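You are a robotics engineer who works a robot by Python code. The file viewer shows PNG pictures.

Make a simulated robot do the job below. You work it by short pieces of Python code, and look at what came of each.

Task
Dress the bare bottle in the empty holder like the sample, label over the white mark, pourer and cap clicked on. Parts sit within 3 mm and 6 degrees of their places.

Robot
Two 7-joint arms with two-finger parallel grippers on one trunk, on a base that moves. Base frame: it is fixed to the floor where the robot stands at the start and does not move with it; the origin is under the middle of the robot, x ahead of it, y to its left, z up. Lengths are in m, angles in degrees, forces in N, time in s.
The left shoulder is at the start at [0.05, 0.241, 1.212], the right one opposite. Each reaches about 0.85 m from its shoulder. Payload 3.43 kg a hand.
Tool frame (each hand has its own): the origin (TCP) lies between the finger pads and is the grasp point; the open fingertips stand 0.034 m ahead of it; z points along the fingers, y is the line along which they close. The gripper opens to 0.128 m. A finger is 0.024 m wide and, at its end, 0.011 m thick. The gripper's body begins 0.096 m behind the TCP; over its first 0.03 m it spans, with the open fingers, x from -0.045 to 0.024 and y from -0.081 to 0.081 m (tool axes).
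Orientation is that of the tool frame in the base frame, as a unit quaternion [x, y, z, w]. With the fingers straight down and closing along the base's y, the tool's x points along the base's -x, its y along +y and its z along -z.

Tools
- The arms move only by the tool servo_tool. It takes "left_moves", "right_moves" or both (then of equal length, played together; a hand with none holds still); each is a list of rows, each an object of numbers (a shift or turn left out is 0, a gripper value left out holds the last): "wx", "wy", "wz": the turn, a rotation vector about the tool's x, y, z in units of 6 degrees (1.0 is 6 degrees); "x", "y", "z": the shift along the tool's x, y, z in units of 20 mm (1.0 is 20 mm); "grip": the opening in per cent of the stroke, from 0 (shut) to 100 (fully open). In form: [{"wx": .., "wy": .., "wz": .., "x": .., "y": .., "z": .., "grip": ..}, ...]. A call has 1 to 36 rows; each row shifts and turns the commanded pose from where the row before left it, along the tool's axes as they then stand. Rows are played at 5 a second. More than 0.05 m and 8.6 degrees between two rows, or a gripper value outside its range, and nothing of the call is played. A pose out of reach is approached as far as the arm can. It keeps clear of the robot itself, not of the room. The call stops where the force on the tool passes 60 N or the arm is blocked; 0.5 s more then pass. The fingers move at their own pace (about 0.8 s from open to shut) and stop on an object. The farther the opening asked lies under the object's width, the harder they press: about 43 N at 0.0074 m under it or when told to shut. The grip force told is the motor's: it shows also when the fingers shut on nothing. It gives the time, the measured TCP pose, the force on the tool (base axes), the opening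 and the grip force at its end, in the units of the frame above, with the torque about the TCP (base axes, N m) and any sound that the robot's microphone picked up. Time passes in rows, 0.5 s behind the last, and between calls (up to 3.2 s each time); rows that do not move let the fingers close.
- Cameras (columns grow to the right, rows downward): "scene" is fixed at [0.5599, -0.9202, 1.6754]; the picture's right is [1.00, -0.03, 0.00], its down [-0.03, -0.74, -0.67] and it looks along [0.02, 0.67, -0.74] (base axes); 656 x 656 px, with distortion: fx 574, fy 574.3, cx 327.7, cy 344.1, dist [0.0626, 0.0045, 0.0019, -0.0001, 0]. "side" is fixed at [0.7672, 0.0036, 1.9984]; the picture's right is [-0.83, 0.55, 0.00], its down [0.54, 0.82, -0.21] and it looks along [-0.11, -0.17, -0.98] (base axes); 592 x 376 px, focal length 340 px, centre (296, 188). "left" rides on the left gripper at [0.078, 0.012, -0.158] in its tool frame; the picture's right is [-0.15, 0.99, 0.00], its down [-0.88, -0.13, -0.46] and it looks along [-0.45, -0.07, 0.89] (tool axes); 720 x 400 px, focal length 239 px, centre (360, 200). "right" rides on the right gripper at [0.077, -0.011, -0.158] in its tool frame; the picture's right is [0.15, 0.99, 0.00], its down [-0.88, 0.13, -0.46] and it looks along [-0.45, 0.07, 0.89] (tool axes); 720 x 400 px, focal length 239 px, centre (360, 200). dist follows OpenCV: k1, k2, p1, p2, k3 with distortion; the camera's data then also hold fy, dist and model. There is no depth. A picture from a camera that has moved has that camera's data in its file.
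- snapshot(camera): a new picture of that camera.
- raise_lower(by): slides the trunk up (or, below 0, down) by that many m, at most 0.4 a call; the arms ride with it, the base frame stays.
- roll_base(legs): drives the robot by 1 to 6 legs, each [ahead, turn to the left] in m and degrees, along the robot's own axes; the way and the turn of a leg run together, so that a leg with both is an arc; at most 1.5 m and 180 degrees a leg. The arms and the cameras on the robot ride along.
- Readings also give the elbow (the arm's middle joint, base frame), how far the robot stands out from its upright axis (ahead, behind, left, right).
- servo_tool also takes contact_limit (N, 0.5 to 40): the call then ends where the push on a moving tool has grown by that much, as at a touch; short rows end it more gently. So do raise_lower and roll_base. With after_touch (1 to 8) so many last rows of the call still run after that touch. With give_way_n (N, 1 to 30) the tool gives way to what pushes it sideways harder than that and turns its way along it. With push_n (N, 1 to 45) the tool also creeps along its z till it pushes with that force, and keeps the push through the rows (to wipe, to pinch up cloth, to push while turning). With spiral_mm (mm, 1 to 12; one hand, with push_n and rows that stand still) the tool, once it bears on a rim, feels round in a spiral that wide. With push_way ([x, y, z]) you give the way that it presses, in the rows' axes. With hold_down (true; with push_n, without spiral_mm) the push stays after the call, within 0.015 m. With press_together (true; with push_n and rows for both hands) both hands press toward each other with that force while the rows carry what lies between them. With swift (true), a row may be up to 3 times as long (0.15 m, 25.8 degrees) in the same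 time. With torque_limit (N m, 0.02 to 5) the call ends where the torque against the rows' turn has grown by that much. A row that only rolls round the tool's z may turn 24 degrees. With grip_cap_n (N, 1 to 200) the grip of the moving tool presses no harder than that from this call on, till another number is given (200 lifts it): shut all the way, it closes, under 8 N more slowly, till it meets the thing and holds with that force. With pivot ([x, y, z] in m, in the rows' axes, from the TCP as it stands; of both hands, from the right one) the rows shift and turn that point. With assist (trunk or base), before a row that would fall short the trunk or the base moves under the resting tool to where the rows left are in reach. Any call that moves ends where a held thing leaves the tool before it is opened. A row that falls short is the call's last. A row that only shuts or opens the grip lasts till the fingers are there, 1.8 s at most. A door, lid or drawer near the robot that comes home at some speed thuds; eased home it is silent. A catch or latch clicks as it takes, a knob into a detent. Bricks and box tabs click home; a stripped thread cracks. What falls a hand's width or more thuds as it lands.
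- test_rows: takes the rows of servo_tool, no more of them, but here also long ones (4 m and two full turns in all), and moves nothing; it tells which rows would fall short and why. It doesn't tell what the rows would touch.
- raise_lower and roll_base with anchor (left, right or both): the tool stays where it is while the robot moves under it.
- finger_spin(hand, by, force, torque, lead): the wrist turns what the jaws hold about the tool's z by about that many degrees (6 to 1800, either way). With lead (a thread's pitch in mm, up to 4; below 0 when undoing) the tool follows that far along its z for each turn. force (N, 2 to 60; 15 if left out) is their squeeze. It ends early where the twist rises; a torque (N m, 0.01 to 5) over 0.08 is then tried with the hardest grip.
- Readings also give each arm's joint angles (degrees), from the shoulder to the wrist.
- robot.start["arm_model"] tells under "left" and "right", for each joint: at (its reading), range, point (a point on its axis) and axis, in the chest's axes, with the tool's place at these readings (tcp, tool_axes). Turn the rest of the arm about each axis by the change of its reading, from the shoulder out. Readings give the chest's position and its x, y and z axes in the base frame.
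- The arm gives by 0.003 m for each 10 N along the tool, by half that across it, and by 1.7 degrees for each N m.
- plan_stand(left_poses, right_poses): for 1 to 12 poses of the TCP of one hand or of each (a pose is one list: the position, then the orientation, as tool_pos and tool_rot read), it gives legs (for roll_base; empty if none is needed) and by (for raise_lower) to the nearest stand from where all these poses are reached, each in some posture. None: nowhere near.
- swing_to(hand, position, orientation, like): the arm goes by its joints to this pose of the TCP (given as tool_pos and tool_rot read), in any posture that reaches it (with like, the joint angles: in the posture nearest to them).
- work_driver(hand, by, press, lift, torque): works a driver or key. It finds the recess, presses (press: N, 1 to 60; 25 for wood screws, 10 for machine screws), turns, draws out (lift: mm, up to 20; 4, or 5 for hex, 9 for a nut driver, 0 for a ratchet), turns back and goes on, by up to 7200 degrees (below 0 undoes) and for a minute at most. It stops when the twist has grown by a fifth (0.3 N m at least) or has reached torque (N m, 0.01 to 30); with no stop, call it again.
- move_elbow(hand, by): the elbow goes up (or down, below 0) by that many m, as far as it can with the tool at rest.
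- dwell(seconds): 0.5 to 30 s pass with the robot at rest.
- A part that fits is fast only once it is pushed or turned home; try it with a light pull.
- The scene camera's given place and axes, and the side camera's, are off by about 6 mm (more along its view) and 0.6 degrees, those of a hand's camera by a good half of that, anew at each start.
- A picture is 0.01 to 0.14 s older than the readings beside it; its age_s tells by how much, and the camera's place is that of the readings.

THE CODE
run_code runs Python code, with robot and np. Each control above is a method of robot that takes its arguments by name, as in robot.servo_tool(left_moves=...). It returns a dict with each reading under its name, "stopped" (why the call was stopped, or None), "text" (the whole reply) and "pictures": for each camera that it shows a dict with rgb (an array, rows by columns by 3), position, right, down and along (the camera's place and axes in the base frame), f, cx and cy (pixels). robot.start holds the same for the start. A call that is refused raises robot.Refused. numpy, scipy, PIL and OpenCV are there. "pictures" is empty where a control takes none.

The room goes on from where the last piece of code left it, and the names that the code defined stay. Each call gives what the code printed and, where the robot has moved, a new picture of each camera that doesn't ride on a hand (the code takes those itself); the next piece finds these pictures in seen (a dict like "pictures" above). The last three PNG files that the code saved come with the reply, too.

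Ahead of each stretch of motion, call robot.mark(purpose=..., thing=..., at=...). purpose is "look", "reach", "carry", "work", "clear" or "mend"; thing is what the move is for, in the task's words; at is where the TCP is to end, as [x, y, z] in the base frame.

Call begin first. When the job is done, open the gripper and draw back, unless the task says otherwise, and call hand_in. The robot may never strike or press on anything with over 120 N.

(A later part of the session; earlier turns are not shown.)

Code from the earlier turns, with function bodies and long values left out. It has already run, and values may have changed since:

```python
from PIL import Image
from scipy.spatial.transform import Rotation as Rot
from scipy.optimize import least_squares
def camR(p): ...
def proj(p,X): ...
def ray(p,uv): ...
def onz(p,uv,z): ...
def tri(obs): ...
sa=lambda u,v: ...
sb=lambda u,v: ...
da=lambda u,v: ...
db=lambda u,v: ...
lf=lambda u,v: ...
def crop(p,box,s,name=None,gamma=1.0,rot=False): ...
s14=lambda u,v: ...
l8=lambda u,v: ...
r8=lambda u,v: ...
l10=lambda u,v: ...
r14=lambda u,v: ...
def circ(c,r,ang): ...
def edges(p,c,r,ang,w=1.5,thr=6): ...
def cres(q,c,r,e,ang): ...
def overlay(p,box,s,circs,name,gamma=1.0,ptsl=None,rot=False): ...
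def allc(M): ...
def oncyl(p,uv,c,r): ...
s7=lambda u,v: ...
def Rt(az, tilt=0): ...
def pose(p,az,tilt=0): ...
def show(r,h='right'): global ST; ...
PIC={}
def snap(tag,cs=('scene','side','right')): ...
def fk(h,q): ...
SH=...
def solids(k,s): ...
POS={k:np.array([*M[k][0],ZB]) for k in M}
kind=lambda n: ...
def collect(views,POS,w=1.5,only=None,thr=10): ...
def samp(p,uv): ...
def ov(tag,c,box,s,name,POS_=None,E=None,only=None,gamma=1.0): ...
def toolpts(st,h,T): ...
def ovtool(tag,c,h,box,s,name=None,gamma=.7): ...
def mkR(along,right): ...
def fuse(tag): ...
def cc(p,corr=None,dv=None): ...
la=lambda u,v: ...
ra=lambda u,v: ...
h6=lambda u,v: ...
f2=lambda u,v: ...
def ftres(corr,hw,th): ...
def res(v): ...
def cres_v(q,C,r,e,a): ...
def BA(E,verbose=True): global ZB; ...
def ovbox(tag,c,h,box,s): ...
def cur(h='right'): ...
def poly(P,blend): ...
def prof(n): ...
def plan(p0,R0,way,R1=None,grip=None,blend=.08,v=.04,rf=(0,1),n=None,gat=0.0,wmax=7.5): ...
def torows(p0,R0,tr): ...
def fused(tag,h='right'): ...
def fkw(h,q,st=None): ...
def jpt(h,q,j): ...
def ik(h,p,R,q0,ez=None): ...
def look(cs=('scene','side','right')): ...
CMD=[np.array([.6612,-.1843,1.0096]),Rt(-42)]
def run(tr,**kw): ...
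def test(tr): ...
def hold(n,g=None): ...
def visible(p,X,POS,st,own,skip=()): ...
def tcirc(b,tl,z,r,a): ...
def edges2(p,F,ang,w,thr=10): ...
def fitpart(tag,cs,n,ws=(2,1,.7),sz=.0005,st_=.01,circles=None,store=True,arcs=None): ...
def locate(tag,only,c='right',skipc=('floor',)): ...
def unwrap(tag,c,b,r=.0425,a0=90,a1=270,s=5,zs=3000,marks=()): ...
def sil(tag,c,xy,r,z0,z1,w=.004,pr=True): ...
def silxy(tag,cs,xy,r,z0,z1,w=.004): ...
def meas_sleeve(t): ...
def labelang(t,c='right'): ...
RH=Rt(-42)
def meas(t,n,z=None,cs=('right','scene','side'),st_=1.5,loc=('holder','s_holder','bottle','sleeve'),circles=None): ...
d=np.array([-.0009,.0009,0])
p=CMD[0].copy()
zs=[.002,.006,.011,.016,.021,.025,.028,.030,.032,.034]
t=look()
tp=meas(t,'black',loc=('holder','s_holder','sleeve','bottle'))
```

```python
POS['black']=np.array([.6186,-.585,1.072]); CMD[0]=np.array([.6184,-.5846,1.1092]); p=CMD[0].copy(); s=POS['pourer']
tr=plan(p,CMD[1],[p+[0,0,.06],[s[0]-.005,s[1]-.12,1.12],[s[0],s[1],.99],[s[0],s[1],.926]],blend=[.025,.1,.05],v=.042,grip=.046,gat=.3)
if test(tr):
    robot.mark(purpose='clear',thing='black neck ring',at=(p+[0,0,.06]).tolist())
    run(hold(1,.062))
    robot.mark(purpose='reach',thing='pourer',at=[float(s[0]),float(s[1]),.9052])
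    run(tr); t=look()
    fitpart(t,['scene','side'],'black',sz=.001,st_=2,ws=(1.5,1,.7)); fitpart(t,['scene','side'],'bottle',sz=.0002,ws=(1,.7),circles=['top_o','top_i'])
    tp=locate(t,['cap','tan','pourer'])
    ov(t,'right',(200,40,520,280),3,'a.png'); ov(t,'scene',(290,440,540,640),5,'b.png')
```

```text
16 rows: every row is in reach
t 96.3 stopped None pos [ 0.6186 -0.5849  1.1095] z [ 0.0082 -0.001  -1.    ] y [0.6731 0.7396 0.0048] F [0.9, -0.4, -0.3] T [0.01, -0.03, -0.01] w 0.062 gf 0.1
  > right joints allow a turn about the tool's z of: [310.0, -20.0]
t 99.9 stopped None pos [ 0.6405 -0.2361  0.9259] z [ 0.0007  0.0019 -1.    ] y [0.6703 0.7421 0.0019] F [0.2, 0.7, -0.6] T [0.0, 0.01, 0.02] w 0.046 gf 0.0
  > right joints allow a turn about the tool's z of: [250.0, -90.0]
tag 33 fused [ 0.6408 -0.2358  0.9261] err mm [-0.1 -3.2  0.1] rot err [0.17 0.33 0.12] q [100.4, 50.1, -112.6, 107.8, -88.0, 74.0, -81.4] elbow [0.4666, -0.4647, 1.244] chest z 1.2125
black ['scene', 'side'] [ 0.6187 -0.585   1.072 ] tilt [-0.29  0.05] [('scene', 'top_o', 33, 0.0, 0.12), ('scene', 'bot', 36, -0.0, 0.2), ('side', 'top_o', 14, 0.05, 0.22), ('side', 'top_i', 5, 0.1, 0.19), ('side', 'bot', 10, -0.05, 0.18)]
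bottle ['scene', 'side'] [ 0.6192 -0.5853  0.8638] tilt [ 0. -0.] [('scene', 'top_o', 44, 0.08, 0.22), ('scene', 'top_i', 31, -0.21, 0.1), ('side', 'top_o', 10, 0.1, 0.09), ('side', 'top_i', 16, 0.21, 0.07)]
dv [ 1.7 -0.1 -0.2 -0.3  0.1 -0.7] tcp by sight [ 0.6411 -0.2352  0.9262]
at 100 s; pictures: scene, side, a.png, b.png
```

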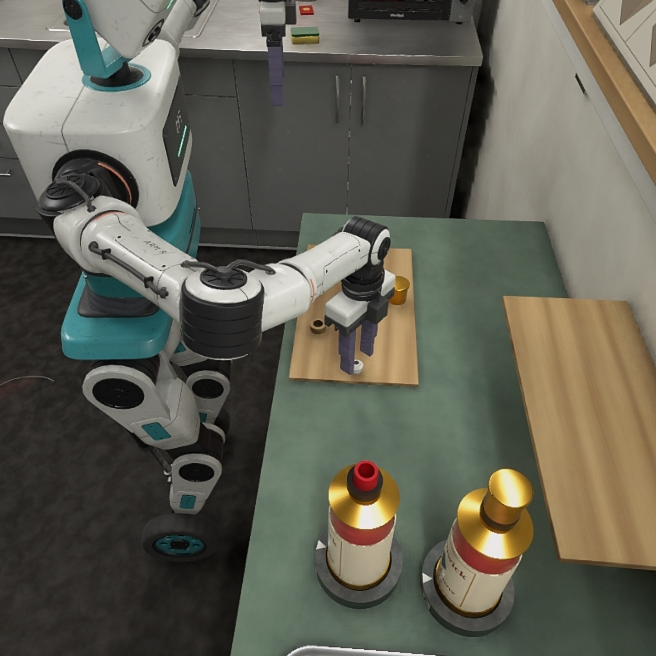

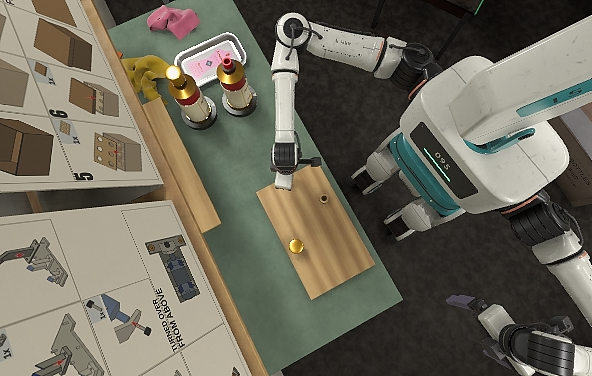

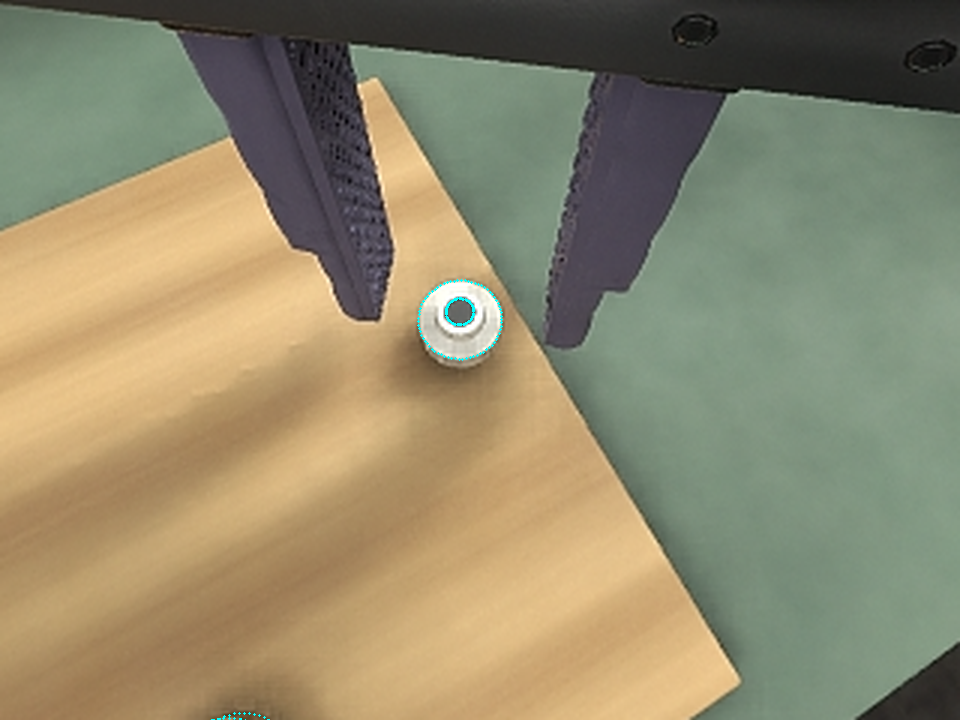

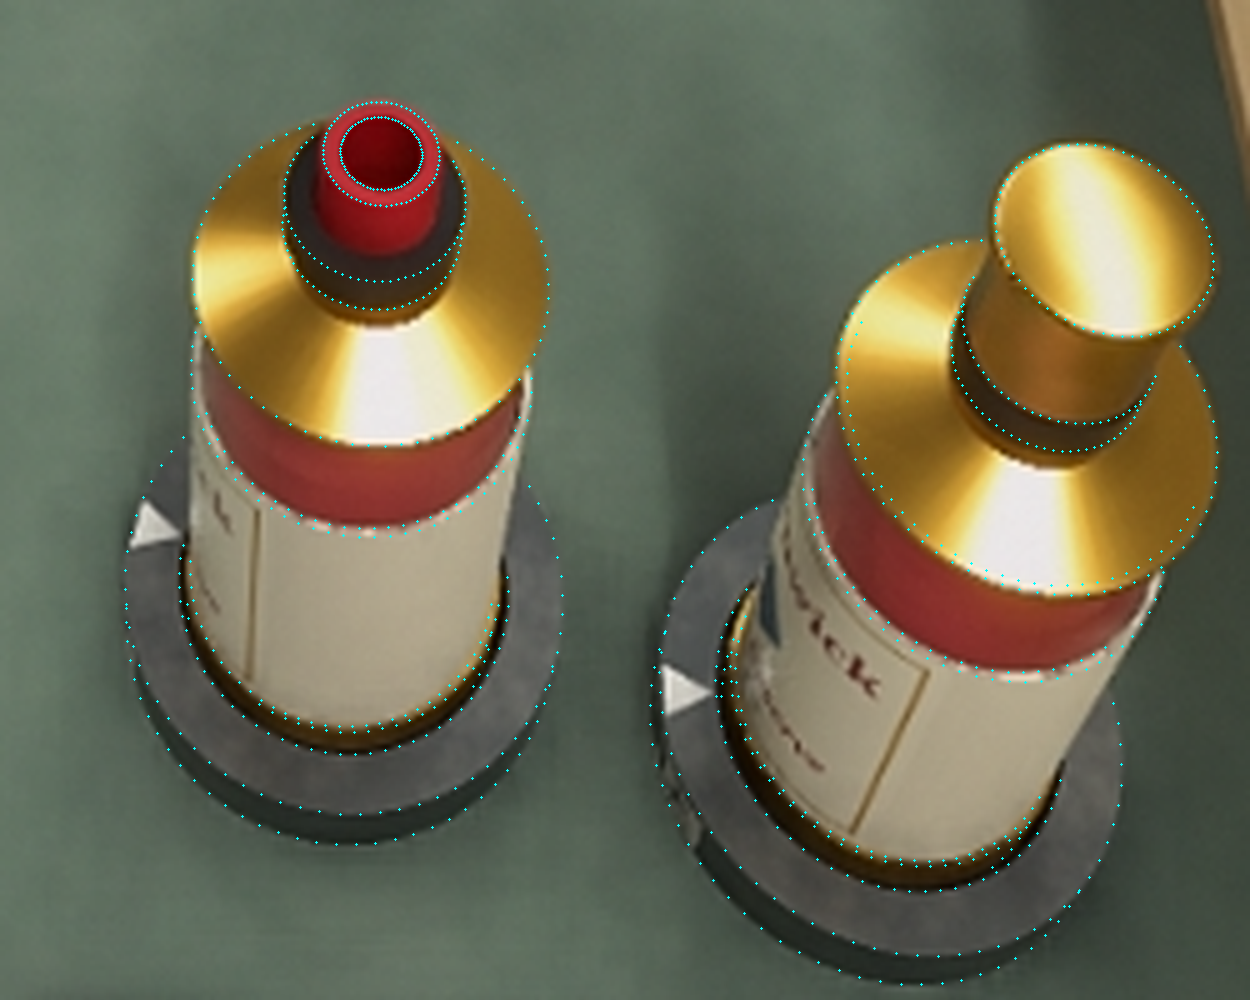

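```python
CMD[0]=np.array([.6411,-.2349,.9261]); CMD[1]=Rot.from_rotvec(np.radians([.05,-.1,-.2]))*RH
run(plan(*CMD,[[s[0],s[1],.9050]],v=.008,grip=.038)); t=look()
tp=locate(t,['cap','tan','pourer']); print((s-tp)*1000)
if abs(tp[2]-.9051)<.0011 and np.linalg.norm(tp[:2]-s[:2])<.002:
    run(hold(1,0.0),grip_cap_n=45); t=look()
    PIC[t]['right']['dv']=PIC[str(int(t)-1)]['right']['dv']
    x,E=fitpart(t,['right'],'pourer',sz=.0003,ws=(2,1,.7),st_=3,store=False)
ov(t,'right',(300,115,420,205),8,'a.png'); ovtool(t,'scene','right',(330,335,385,385),16,'b.png')
```

```text
t 101.4 stopped None pos [ 0.6414 -0.232   0.9048] z [ 0.0007  0.0019 -1.    ] y [0.6703 0.7421 0.0019] F [0.7, 0.4, 0.3] T [0.02, 0.03, 0.01] w 0.0375 gf 0.0
  > right joints allow a turn about the tool's z of: [250.0, -90.0]
tag 34 fused [ 0.6418 -0.2314  0.9053] err mm [0.8 1.1 0.3] rot err [0.11 0.03 0.06] q [97.8, 48.9, -113.3, 106.9, -90.1, 71.8, -80.5] elbow [0.4711, -0.4611, 1.236] chest z 1.2125
dv [ 1.4 -0.7 -0.2 -0.6  0.7 -0.8] tcp by sight [ 0.6417 -0.2309  0.9052]
[ -0.698   -1.6603 -47.4939]
t 102.0 stopped None pos [ 0.6414 -0.232   0.9048] z [ 0.0007  0.0019 -1.    ] y [0.6703 0.7421 0.0019] F [0.4, 0.0, -0.5] T [-0.02, 0.02, 0.02] w 0.024 gf 43.4
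  > right joints allow a turn about the tool's z of: [250.0, -90.0]
tag 35 fused [ 0.6418 -0.2314  0.9053] err mm [0.8 1.1 0.3] rot err [0.11 0.03 0.06] q [97.8, 48.9, -113.3, 106.9, -90.1, 71.8, -80.5] elbow [0.4711, -0.4611, 1.236] chest z 1.2125
pourer ['right'] [ 0.6417 -0.231   0.8577] tilt [1.34 1.62] [('right', 'top_i', 9, -0.48, 0.08), ('right', 'fl', 38, 0.02, 0.13)]
at 102 s; pictures: scene, side, a.png, b.png
```

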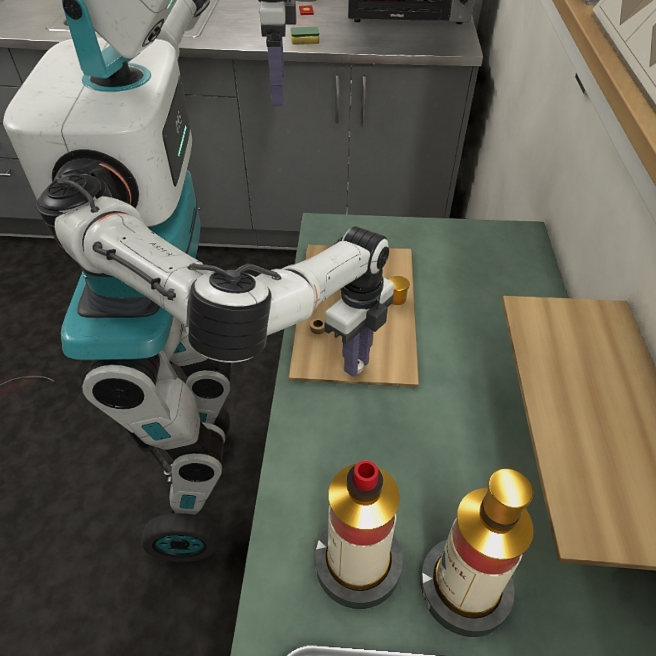

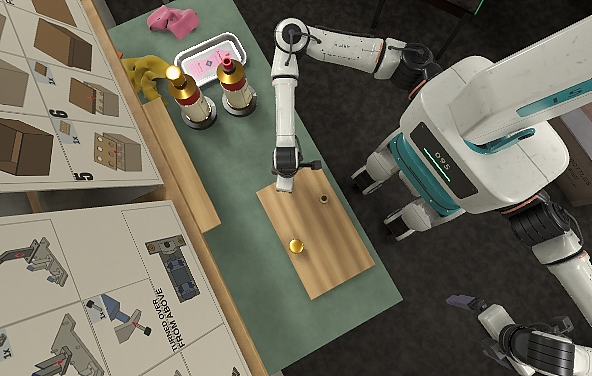

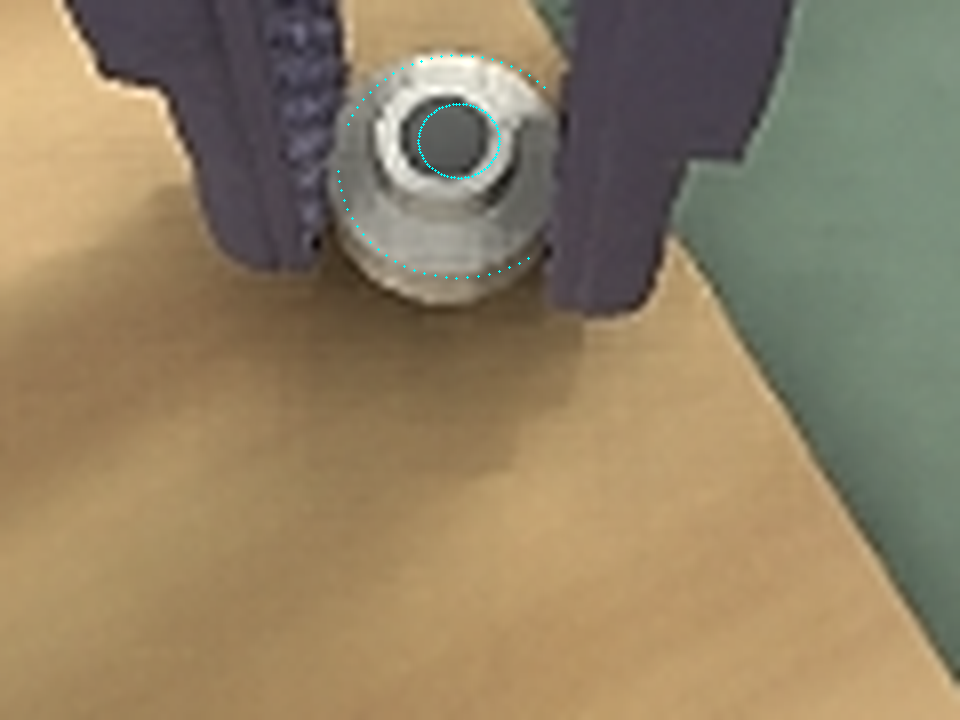

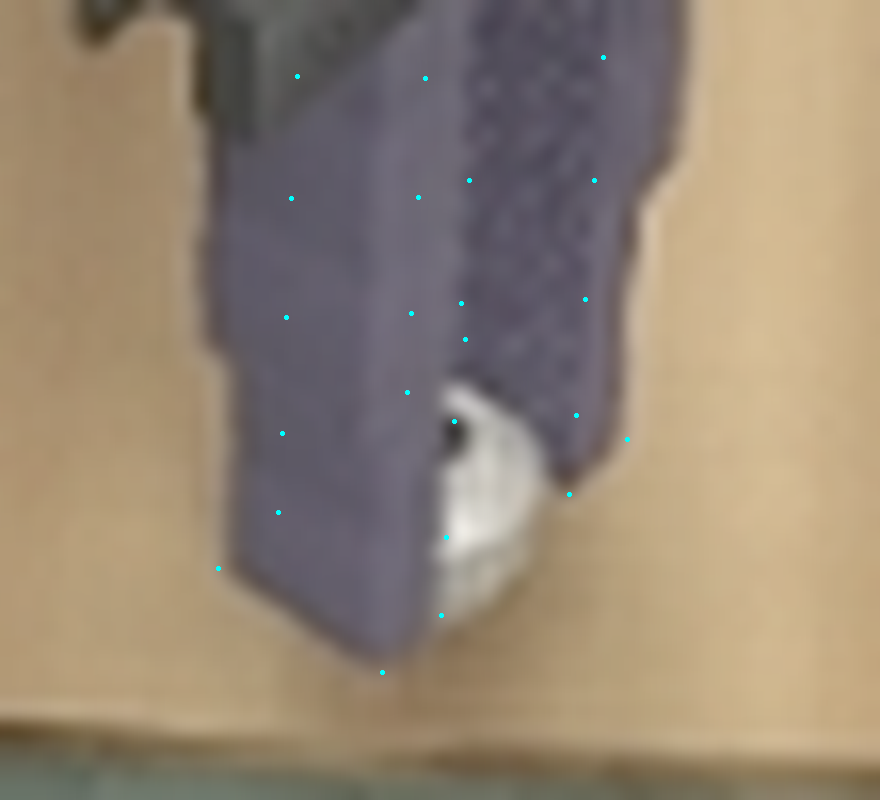

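```python
def fitshape(n,views,ws=(1,.6),fixed=()):
    k=kind(n); cns=list(SH[k])
    for w in ws:
        E=collect(views,POS,w,only=[n]); s0_=np.array([SH[k][c] for c in cns]).ravel(); nv=len(views)
        def f(v):
            sh=v[:len(s0_)].reshape(-1,2); d3=v[len(s0_):].reshape(nv,3); r=[(v[:len(s0_)]-s0_)/.001,d3.ravel()/.0004]
            r+=[[(sh[cns.index(c),0]-SH[k][c][0])/.00003] for c in fixed]
            for tg,c,_,cn,e,a in E:
                z,rr=sh[cns.index(cn)]; d=cres_v(cc(PIC[tg][c]),POS[n]+[0,0,z]+d3[views.index((tg,c))],rr,e,a)/.25; r.append(.5*np.sign(d)*np.sqrt(np.log1p(d*d)))
            return np.concatenate(r)
        v=least_squares(f,np.r_[s0_,np.zeros(nv*3)],x_scale=.001,max_nfev=20).x
        for c,x in zip(cns,v[:len(s0_)].reshape(-1,2)): SH[k][c]=list(x)
    print({c:(np.array(x)*1000).round(2).tolist() for c,x in SH[k].items()},(v[len(s0_):]*1000).round(1)); return E
SH['pourer']={'top_i':[.026,.0045],'sp':[.026,.0072],'fl':[.0198,.013],'flb':[.012,.013],'bot':[0,.0085]}
_sol=solids
def solids(k,s):
    if k=='pourer': return [(0,.012,.0084,.0084,0,0),(.012,.0197,.0128,.0128,0,0),(.0197,.0257,.0072,.007,0,0)]
    return _sol(k,s)
E=fitshape('pourer',[('34','right'),('33','right'),('25','right'),('13','right'),('14','right'),('0','scene'),('21','right')],fixed=['bot'])
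fitpart('34',['right'],'pourer',sz=.0003,ws=(1,.7),st_=3,store=False)
a=ov('34','right',(335,150,395,205),12,None); a2=ov('0','scene',(326,340,386,395),12,None)
POS['pourer']=np.array([.6421,-.2314,.8577])
x,E=fitpart('35',['right'],'pourer',sz=.0003,ws=(1,.7),st_=3,store=False); x,E=fitpart('35',['right'],'pourer',sz=.0002,ws=(1,.7))
Image.fromarray(np.hstack([np.array(a),np.array(ov('35','right',(335,150,395,205),12,None,E=E))])).save('a.png')
```

```text
{'top_i': [25.88, 4.72], 'sp': [25.79, 7.07], 'fl': [19.71, 12.79], 'flb': [10.75, 12.82], 'bot': [0.0, 7.98]} [-0.   0.1 -0.  -0.1  0.1 -0.  -0.   0.1 -0.1  0.1  0.  -0.   0.3 -0.   0.2  0.  -0.1 -0.   0.   0.   0. ]
pourer ['right'] [ 0.641  -0.2324  0.8577] tilt [ 0.1  -0.07] [('right', 'top_i', 23, -0.01, 0.09), ('right', 'sp', 23, -0.0, 0.19), ('right', 'fl', 60, 0.01, 0.15), ('right', 'flb', 29, -0.0, 0.14), ('right', 'bot', 2, -0.09, 0.11)]
pourer ['right'] [ 0.6421 -0.2312  0.8577] tilt [ 0.66 -0.07] [('right', 'top_i', 23, -0.01, 0.09), ('right', 'sp', 30, 0.0, 0.18), ('right', 'fl', 37, 0.01, 0.12), ('right', 'flb', 19, -0.01, 0.12)]
pourer ['right'] [ 0.6421 -0.2315  0.8577] tilt [0. 0.] [('right', 'top_i', 23, -0.0, 0.1), ('right', 'sp', 30, 0.0, 0.18), ('right', 'fl', 37, 0.1, 0.12), ('right', 'flb', 19, -0.0, 0.13), ('right', 'bot', 1, -0.2, 0.0)]
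at 102 s; pictures: a.png
```

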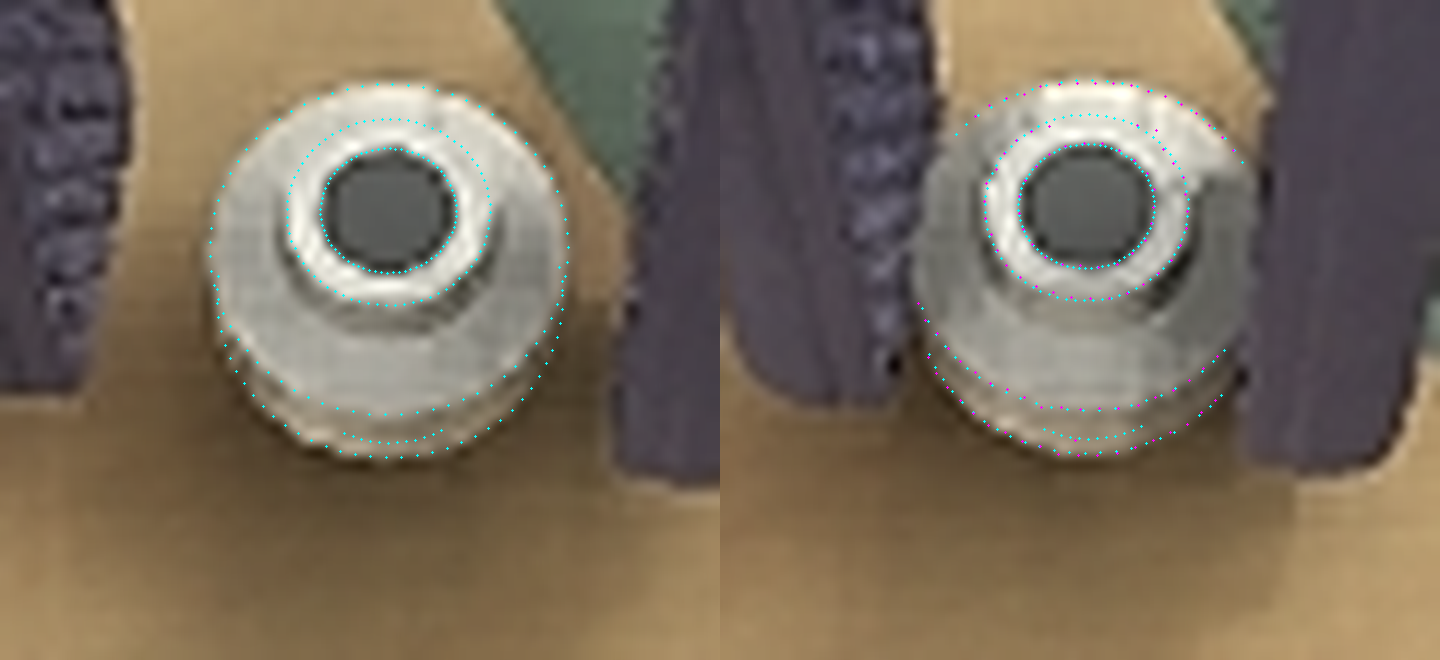

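```python
_,Rm=fused(t); inh=Rm.inv().apply(POS['pourer']-tp); print(inh); B=POS['bottle']
CMD[0]=np.array([.6415,-.2316,.9051]); p=CMD[0].copy()
tgt=np.array([B[0],B[1],1.114])-CMD[1].apply(inh)
robot.mark(purpose='carry',thing='pourer',at=(np.array([B[0],B[1],1.095])-CMD[1].apply(inh)).tolist())
tr=plan(*CMD,[p+[0,0,.06],[tgt[0]+.005,tgt[1]+.14,1.18],[tgt[0],tgt[1],1.182],tgt],blend=[.04,.07,.02],v=.04)
LOC=('holder','s_holder','bottle','sleeve','shoulder','black')
if test(tr):
    run(tr); t=look(); tp=meas(t,'pourer',loc=LOC)
    ov(t,'scene',(320,420,420,520),9,'b.png'); ov(t,'right',(300,115,420,205),8,'a.png')
```

```text
[-0.0008 -0.0003  0.0475]
16 rows: every row is in reach
t 105.7 stopped None pos [ 0.6173 -0.5836  1.162 ] z [ 0.0007  0.0019 -1.    ] y [0.6703 0.7421 0.0019] F [1.0, -0.3, 0.4] T [0.01, 0.0, -0.03] w 0.024 gf 43.0
  > right joints allow a turn about the tool's z of: [310.0, -20.0]
tag 36 fused [ 0.6175 -0.5823  1.1623] err mm [-1.2  2.3  0.8] rot err [0.04 0.04 0.05] q [129.6, 71.9, -108.1, 65.9, -87.2, 112.7, -144.9] elbow [0.3459, -0.5304, 1.2786] chest z 1.2126
dv [-0.4  0.7  0.1 -0.  -0.1 -0. ] tcp by sight [ 0.6176 -0.5825  1.1624]
by hand [ 0.6181 -0.5832  1.1149] diff [ 1.1037 -2.0936]
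pourer ['right'] [ 0.6181 -0.583   1.115 ] tilt [0.41 0.09] [('right', 'top_i', 23, -0.09, 0.11), ('right', 'sp', 28, 0.02, 0.18), ('right', 'fl', 38, 0.0, 0.18), ('right', 'flb', 17, -0.09, 0.12)]
  diff [ 1.0784 -2.227 ]
pourer ['scene', 'side'] [ 0.6185 -0.5832  1.1149] tilt [-0. -0.] [('scene', 'fl', 9, 0.09, 0.09), ('scene', 'flb', 11, -0.01, 0.18), ('scene', 'bot', 3, -0.11, 0.25), ('side', 'fl', 4, -0.05, 0.23), ('side', 'flb', 3, -0.1, 0.19)]
  diff [ 0.7047 -2.0811]
at 106 s; pictures: scene, side, b.png, a.png
```

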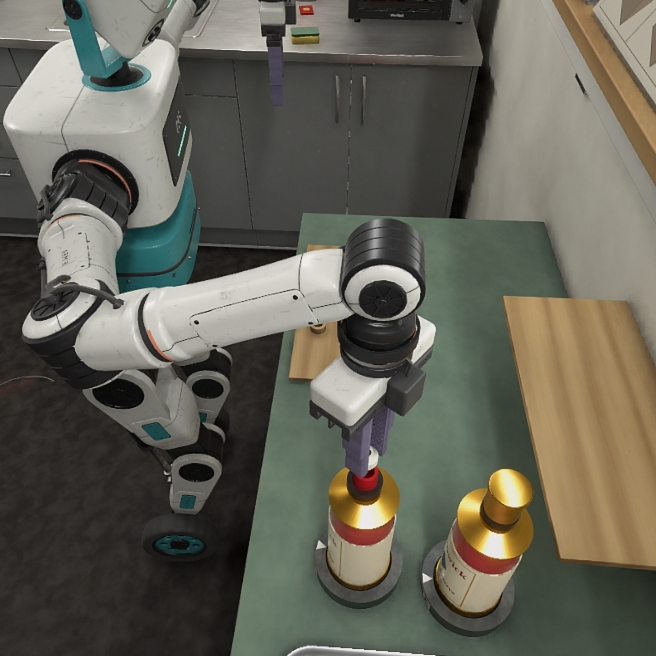

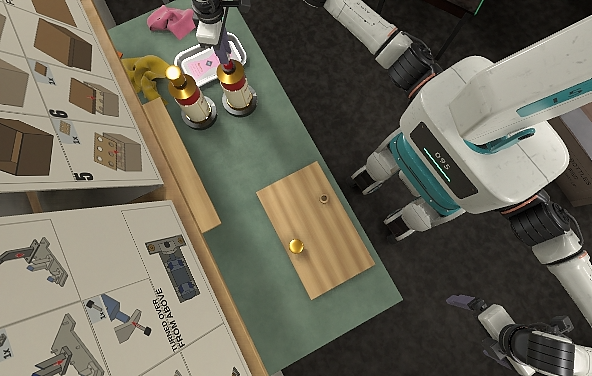

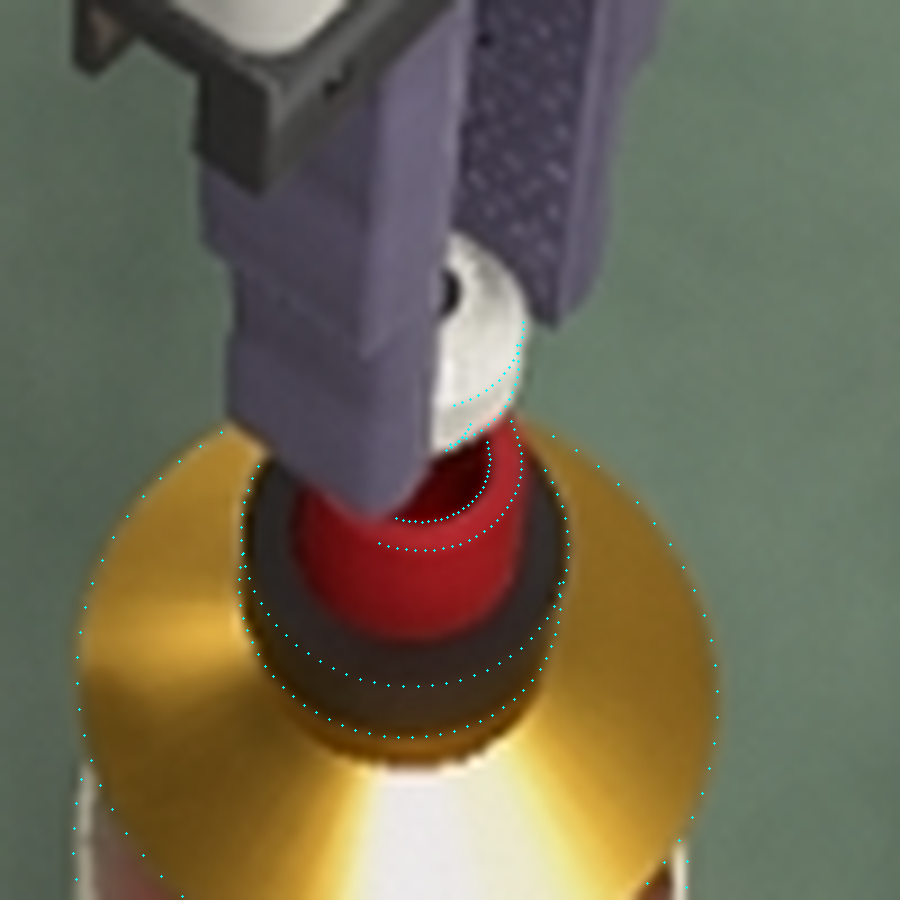

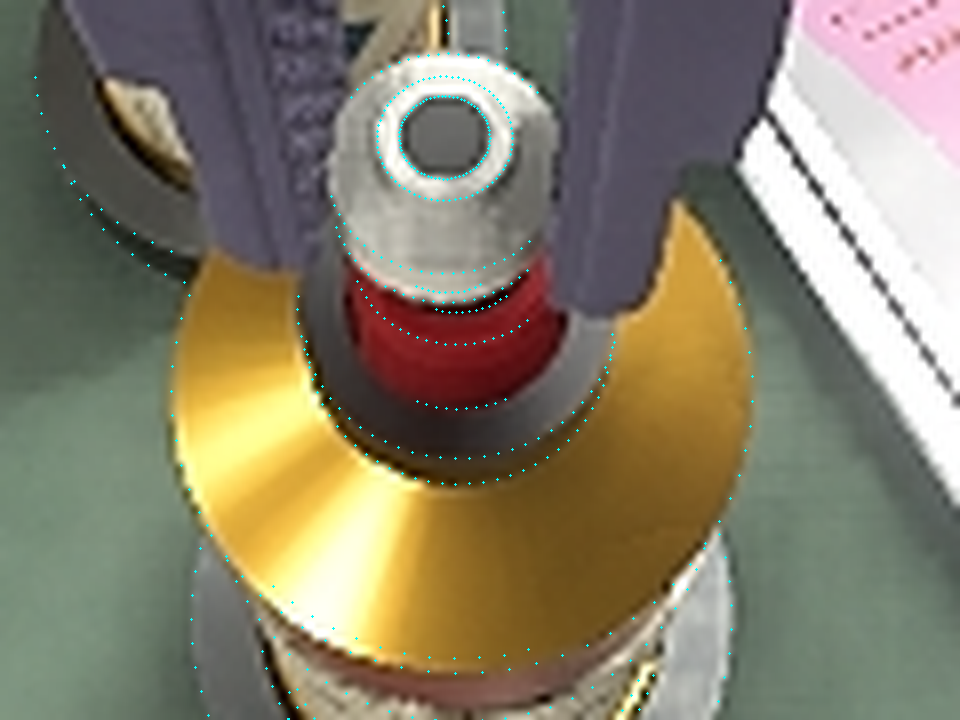

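```python
CMD[0]=tp.copy(); p=CMD[0]+[.00085,-.002,0]
run([(p,CMD[1],None)]*7,push_n=2.5); t=look(); tp=meas(t,'pourer',loc=LOC)
ov(t,'scene',(320,420,420,520),9,'b.png'); ov(t,'right',(300,115,420,205),8,'a.png')
```

```text
t 107.4 stopped None pos [ 0.6177 -0.583   1.1549] z [ 0.0007  0.0019 -1.    ] y [0.6703 0.7421 0.0019] F [-0.8, 0.0, -0.2] T [0.01, 0.03, -0.04] w 0.024 gf 43.2
  > right joints allow a turn about the tool's z of: [310.0, -20.0]
tag 37 fused [ 0.6176 -0.5839  1.1549] err mm [-0.1 -0.9  0. ] rot err [0.05 0.05 0.01] q [128.8, 72.4, -108.2, 66.1, -87.3, 111.9, -145.1] elbow [0.3452, -0.5321, 1.2782] chest z 1.2125
dv [-0.7  1.6  0.5  0.8 -0.1 -0.1] tcp by sight [ 0.6181 -0.5846  1.1551]
by hand [ 0.6185 -0.5852  1.1076] diff [ 0.6413 -0.0257]
pourer ['right'] [ 0.6186 -0.5851  1.1077] tilt [ 0.45 -0.06] [('right', 'top_i', 23, -0.08, 0.1), ('right', 'sp', 27, 0.02, 0.14), ('right', 'fl', 37, -0.0, 0.12), ('right', 'flb', 18, -0.06, 0.13)]
  diff [ 0.5128 -0.1568]
pourer ['scene', 'side'] [ 0.619  -0.5853  1.1076] tilt [-0.  0.] [('scene', 'fl', 10, -0.11, 0.18), ('scene', 'flb', 11, 0.01, 0.17), ('scene', 'bot', 3, 0.01, 0.22), ('side', 'fl', 4, -0.05, 0.23), ('side', 'flb', 3, 0.1, 0.09)]
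  diff [0.1728 0.0294]
at 107 s; pictures: scene, side, b.png, a.png
```

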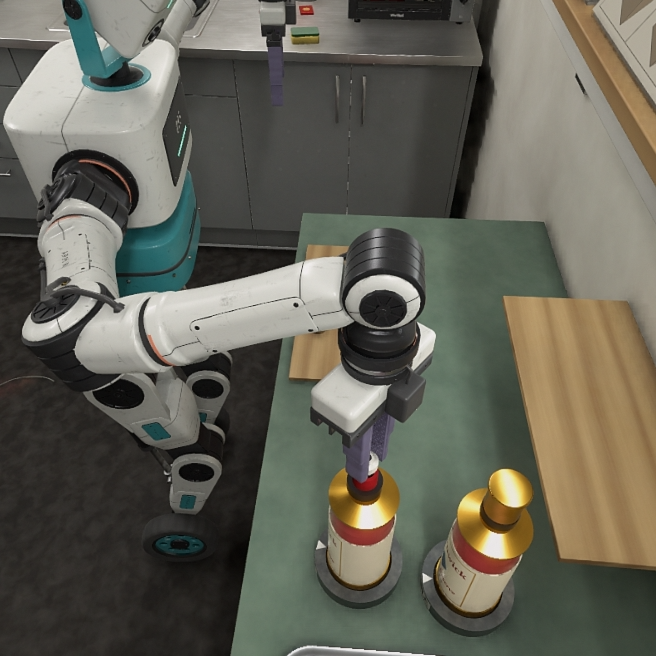

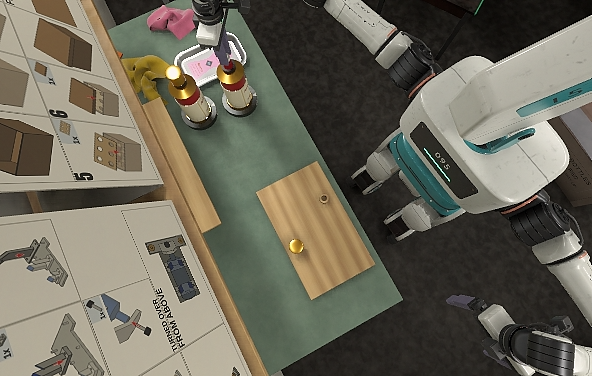

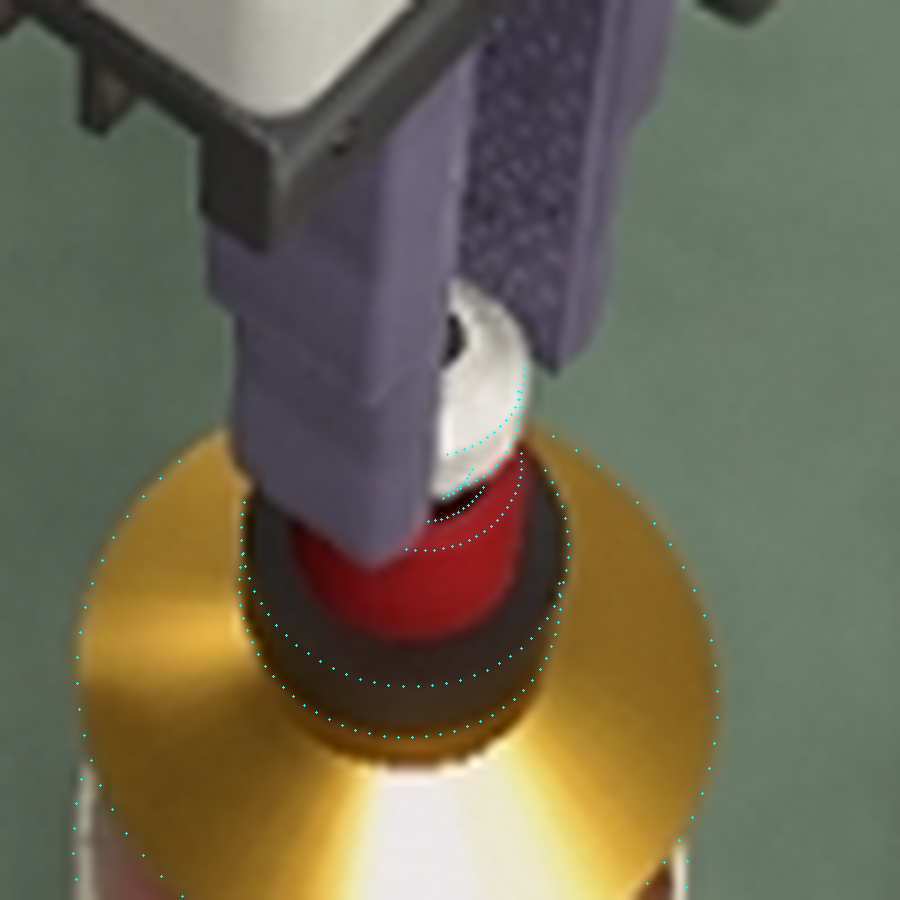

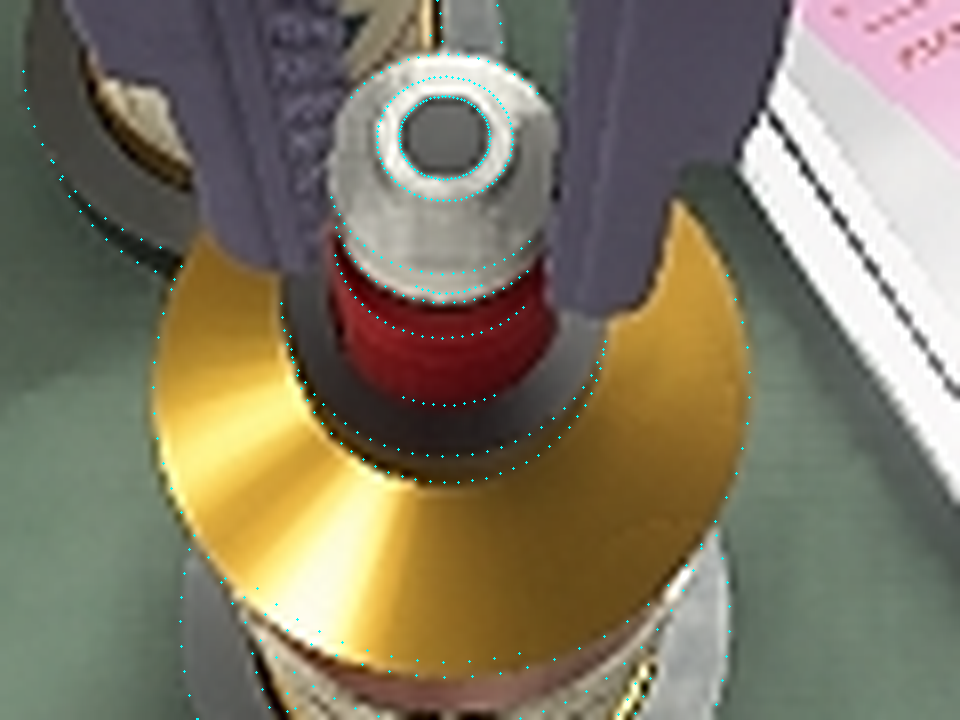

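```python
CMD[0]=tp.copy(); p=CMD[0]+[.0002,0,0]
run([(p,CMD[1],None)]*8,push_n=5); t=look(); tp=meas(t,'pourer',loc=LOC)
ov(t,'scene',(320,420,420,520),9,'b.png'); ov(t,'right',(300,115,420,205),8,'a.png')
```

```text
t 109.1 stopped None pos [ 0.6167 -0.5848  1.1427] z [ 0.0023 -0.0052 -1.    ] y [ 0.6717  0.7408 -0.0023] F [0.6, -0.5, 4.5] T [-0.09, 0.04, 0.0] w 0.024 gf 42.9
  > right joints allow a turn about the tool's z of: [310.0, -20.0]
  > heard: snap
tag 38 fused [ 0.6174 -0.5844  1.1422] err mm [ 0.7  0.4 -0.5] rot err [-0.27  0.01  0.02] q [127.5, 73.6, -108.3, 67.9, -87.5, 110.3, -144.5] elbow [0.3412, -0.5299, 1.2721] chest z 1.2126
dv [ 0.5  2.2  0.2 -0.  -1.2 -0. ] tcp by sight [ 0.6183 -0.5845  1.1426]
by hand [ 0.6187 -0.5854  1.0951] diff [0.4194 0.1107]
pourer ['right'] [ 0.6187 -0.5852  1.0952] tilt [0.23 0.17] [('right', 'top_i', 23, -0.09, 0.12), ('right', 'sp', 27, 0.02, 0.14), ('right', 'fl', 36, -0.0, 0.16), ('right', 'flb', 19, -0.09, 0.15)]
  diff [ 0.451  -0.1084]
pourer ['scene', 'side'] [ 0.6191 -0.585   1.095 ] tilt [-0.  0.] [('scene', 'fl', 7, 0.0, 0.16), ('scene', 'flb', 11, 0.01, 0.15), ('side', 'fl', 2, -0.26, 0.34), ('side', 'flb', 2, -0.0, 0.0)]
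  diff [ 0.0835 -0.2576]
at 109 s; pictures: scene, side, b.png, a.png
```

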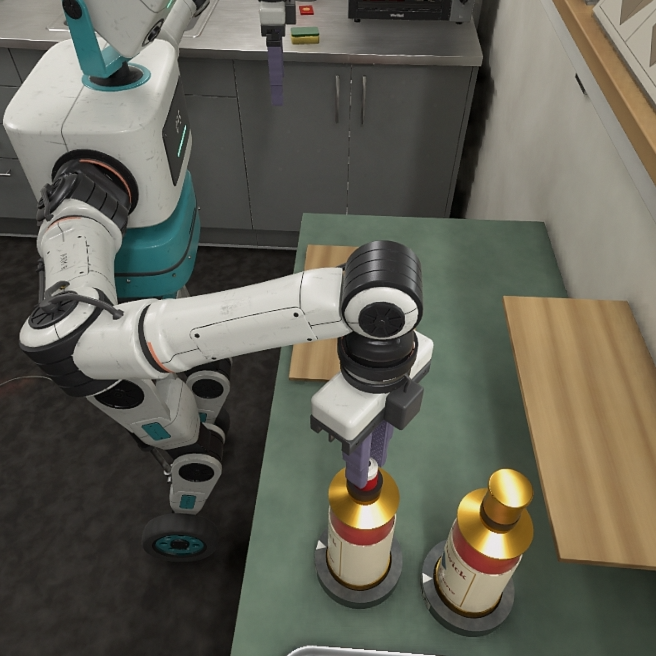

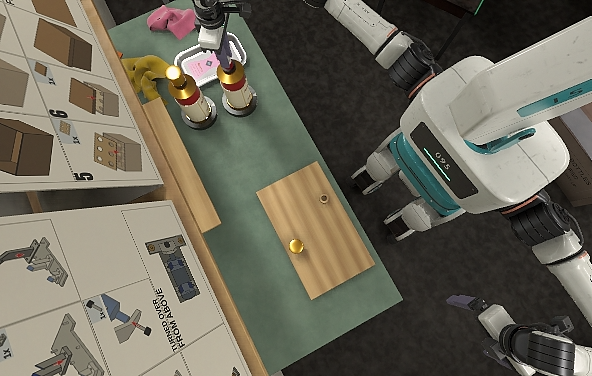

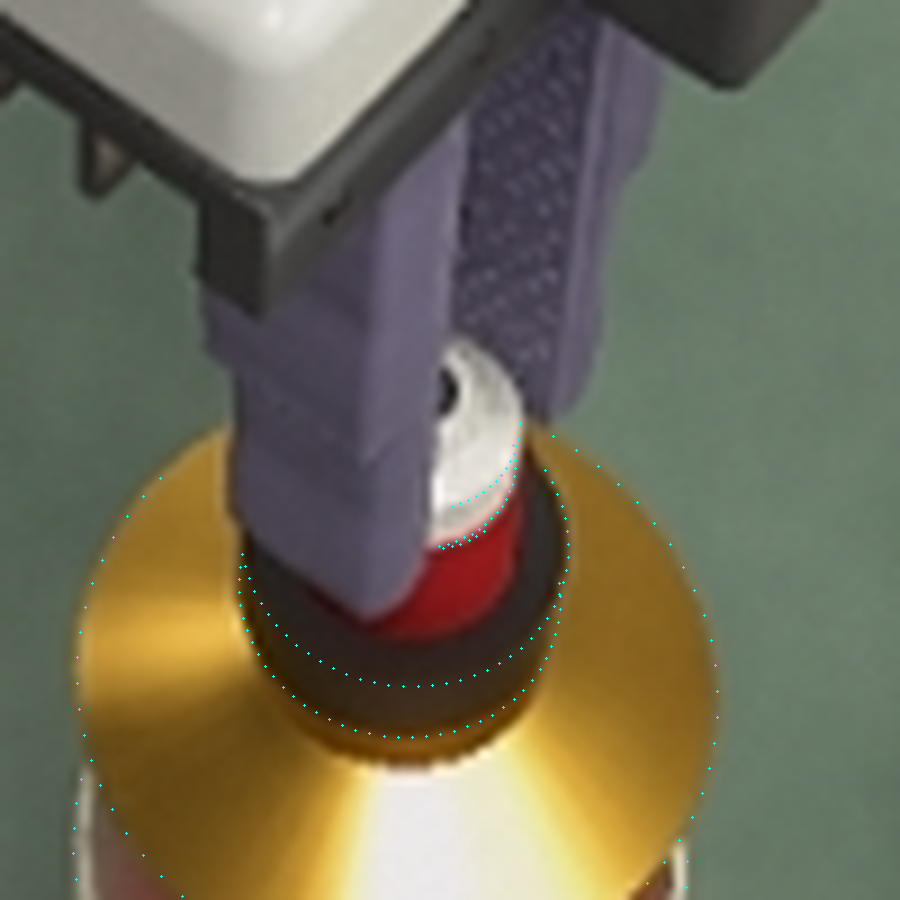

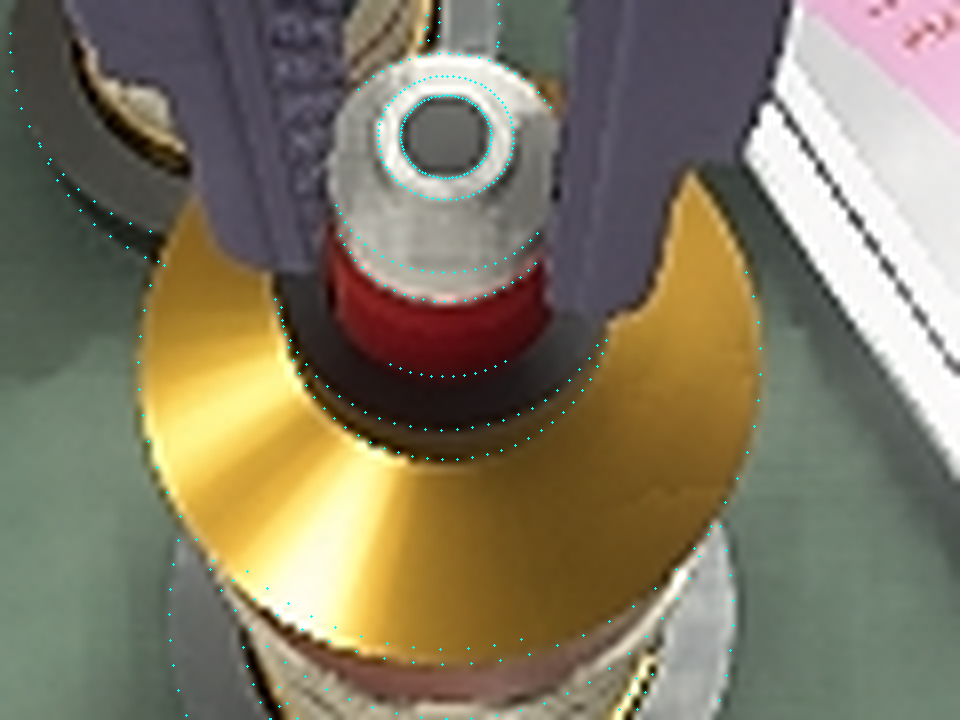

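```python
robot.mark(purpose='work',thing='pourer',at=tp.tolist())
run(hold(5),push_n=15); t=look(); tp=meas(t,'pourer',loc=LOC)
run(hold(8),push_n=4,push_way=[0,0,-1]); t=look(); tp=meas(t,'pourer',loc=LOC)
ov(t,'scene',(320,420,420,520),9,'b.png'); ov(t,'right',(300,115,420,205),8,'a.png')
```

```text
t 110.3 stopped None pos [ 0.6175 -0.5841  1.143 ] z [ 0.0049 -0.004  -1.    ] y [0.6703 0.7421 0.0003] F [-0.2, -0.7, 14.8] T [-0.14, 0.08, -0.02] w 0.024 gf 43.1
  > right joints allow a turn about the tool's z of: [310.0, -20.0]
tag 39 fused [ 0.6179 -0.5838  1.1428] err mm [ 0.4  0.3 -0.2] rot err [-0.26 -0.18  0.07] q [127.3, 73.6, -108.1, 68.0, -87.5, 110.1, -144.5] elbow [0.3412, -0.5299, 1.2721] chest z 1.212
dv [-1.   1.9  0.1 -0.7 -0.9  0. ] tcp by sight [ 0.6182 -0.5843  1.143 ]
by hand [ 0.6188 -0.5852  1.0955] diff [ 0.3589 -0.0465]
pourer ['right'] [ 0.6187 -0.585   1.0956] tilt [0.26 0.08] [('right', 'top_i', 23, -0.09, 0.11), ('right', 'sp', 26, 0.01, 0.13), ('right', 'fl', 35, -0.01, 0.16), ('right', 'flb', 19, -0.09, 0.14)]
  diff [ 0.4493 -0.2921]
pourer ['scene', 'side'] [ 0.6191 -0.5847  1.0955] tilt [-0.  0.] [('scene', 'fl', 8, 0.0, 0.2), ('scene', 'flb', 10, -0.05, 0.16), ('side', 'fl', 2, 0.29, 0.0), ('side', 'flb', 3, -0.3, 0.17)]
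  diff [ 0.0886 -0.5806]
t 112.1 stopped None pos [ 0.6194 -0.5857  1.1433] z [ 0.0007  0.0019 -1.    ] y [0.6717 0.7408 0.0019] F [-0.4, -0.4, -4.9] T [-0.11, 0.06, -0.01] w 0.024 gf 43.2
  > right joints allow a turn about the tool's z of: [310.0, -20.0]
tag 40 fused [ 0.6194 -0.585   1.1428] err mm [ 0.   0.7 -0.5] rot err [ 0.01  0.06 -0.04] q [127.2, 73.3, -107.7, 67.5, -87.5, 110.6, -144.6] elbow [0.3426, -0.5319, 1.2762] chest z 1.2118
dv [-0.7 -2.4 -0.1  0.8  0.5 -0.1] tcp by sight [ 0.6186 -0.585   1.1424]
by hand [ 0.619  -0.5856  1.0949] diff [0.1124 0.3752]
pourer ['right'] [ 0.619  -0.5855  1.095 ] tilt [0.35 0.28] [('right', 'top_i', 23, -0.09, 0.1), ('right', 'sp', 28, 0.0, 0.18), ('right', 'fl', 36, -0.01, 0.16), ('right', 'flb', 19, -0.1, 0.14)]
  diff [0.149  0.2713]
pourer ['scene', 'side'] [ 0.62   -0.5855  1.095 ] tilt [-0.  0.] [('scene', 'fl', 5, 0.1, 0.31), ('scene', 'flb', 9, -0.0, 0.07), ('side', 'fl', 3, 0.2, 0.21), ('side', 'flb', 3, -0.01, 0.12)]
  diff [-0.8409  0.2341]
at 112 s; pictures: scene, side, b.png, a.png
```

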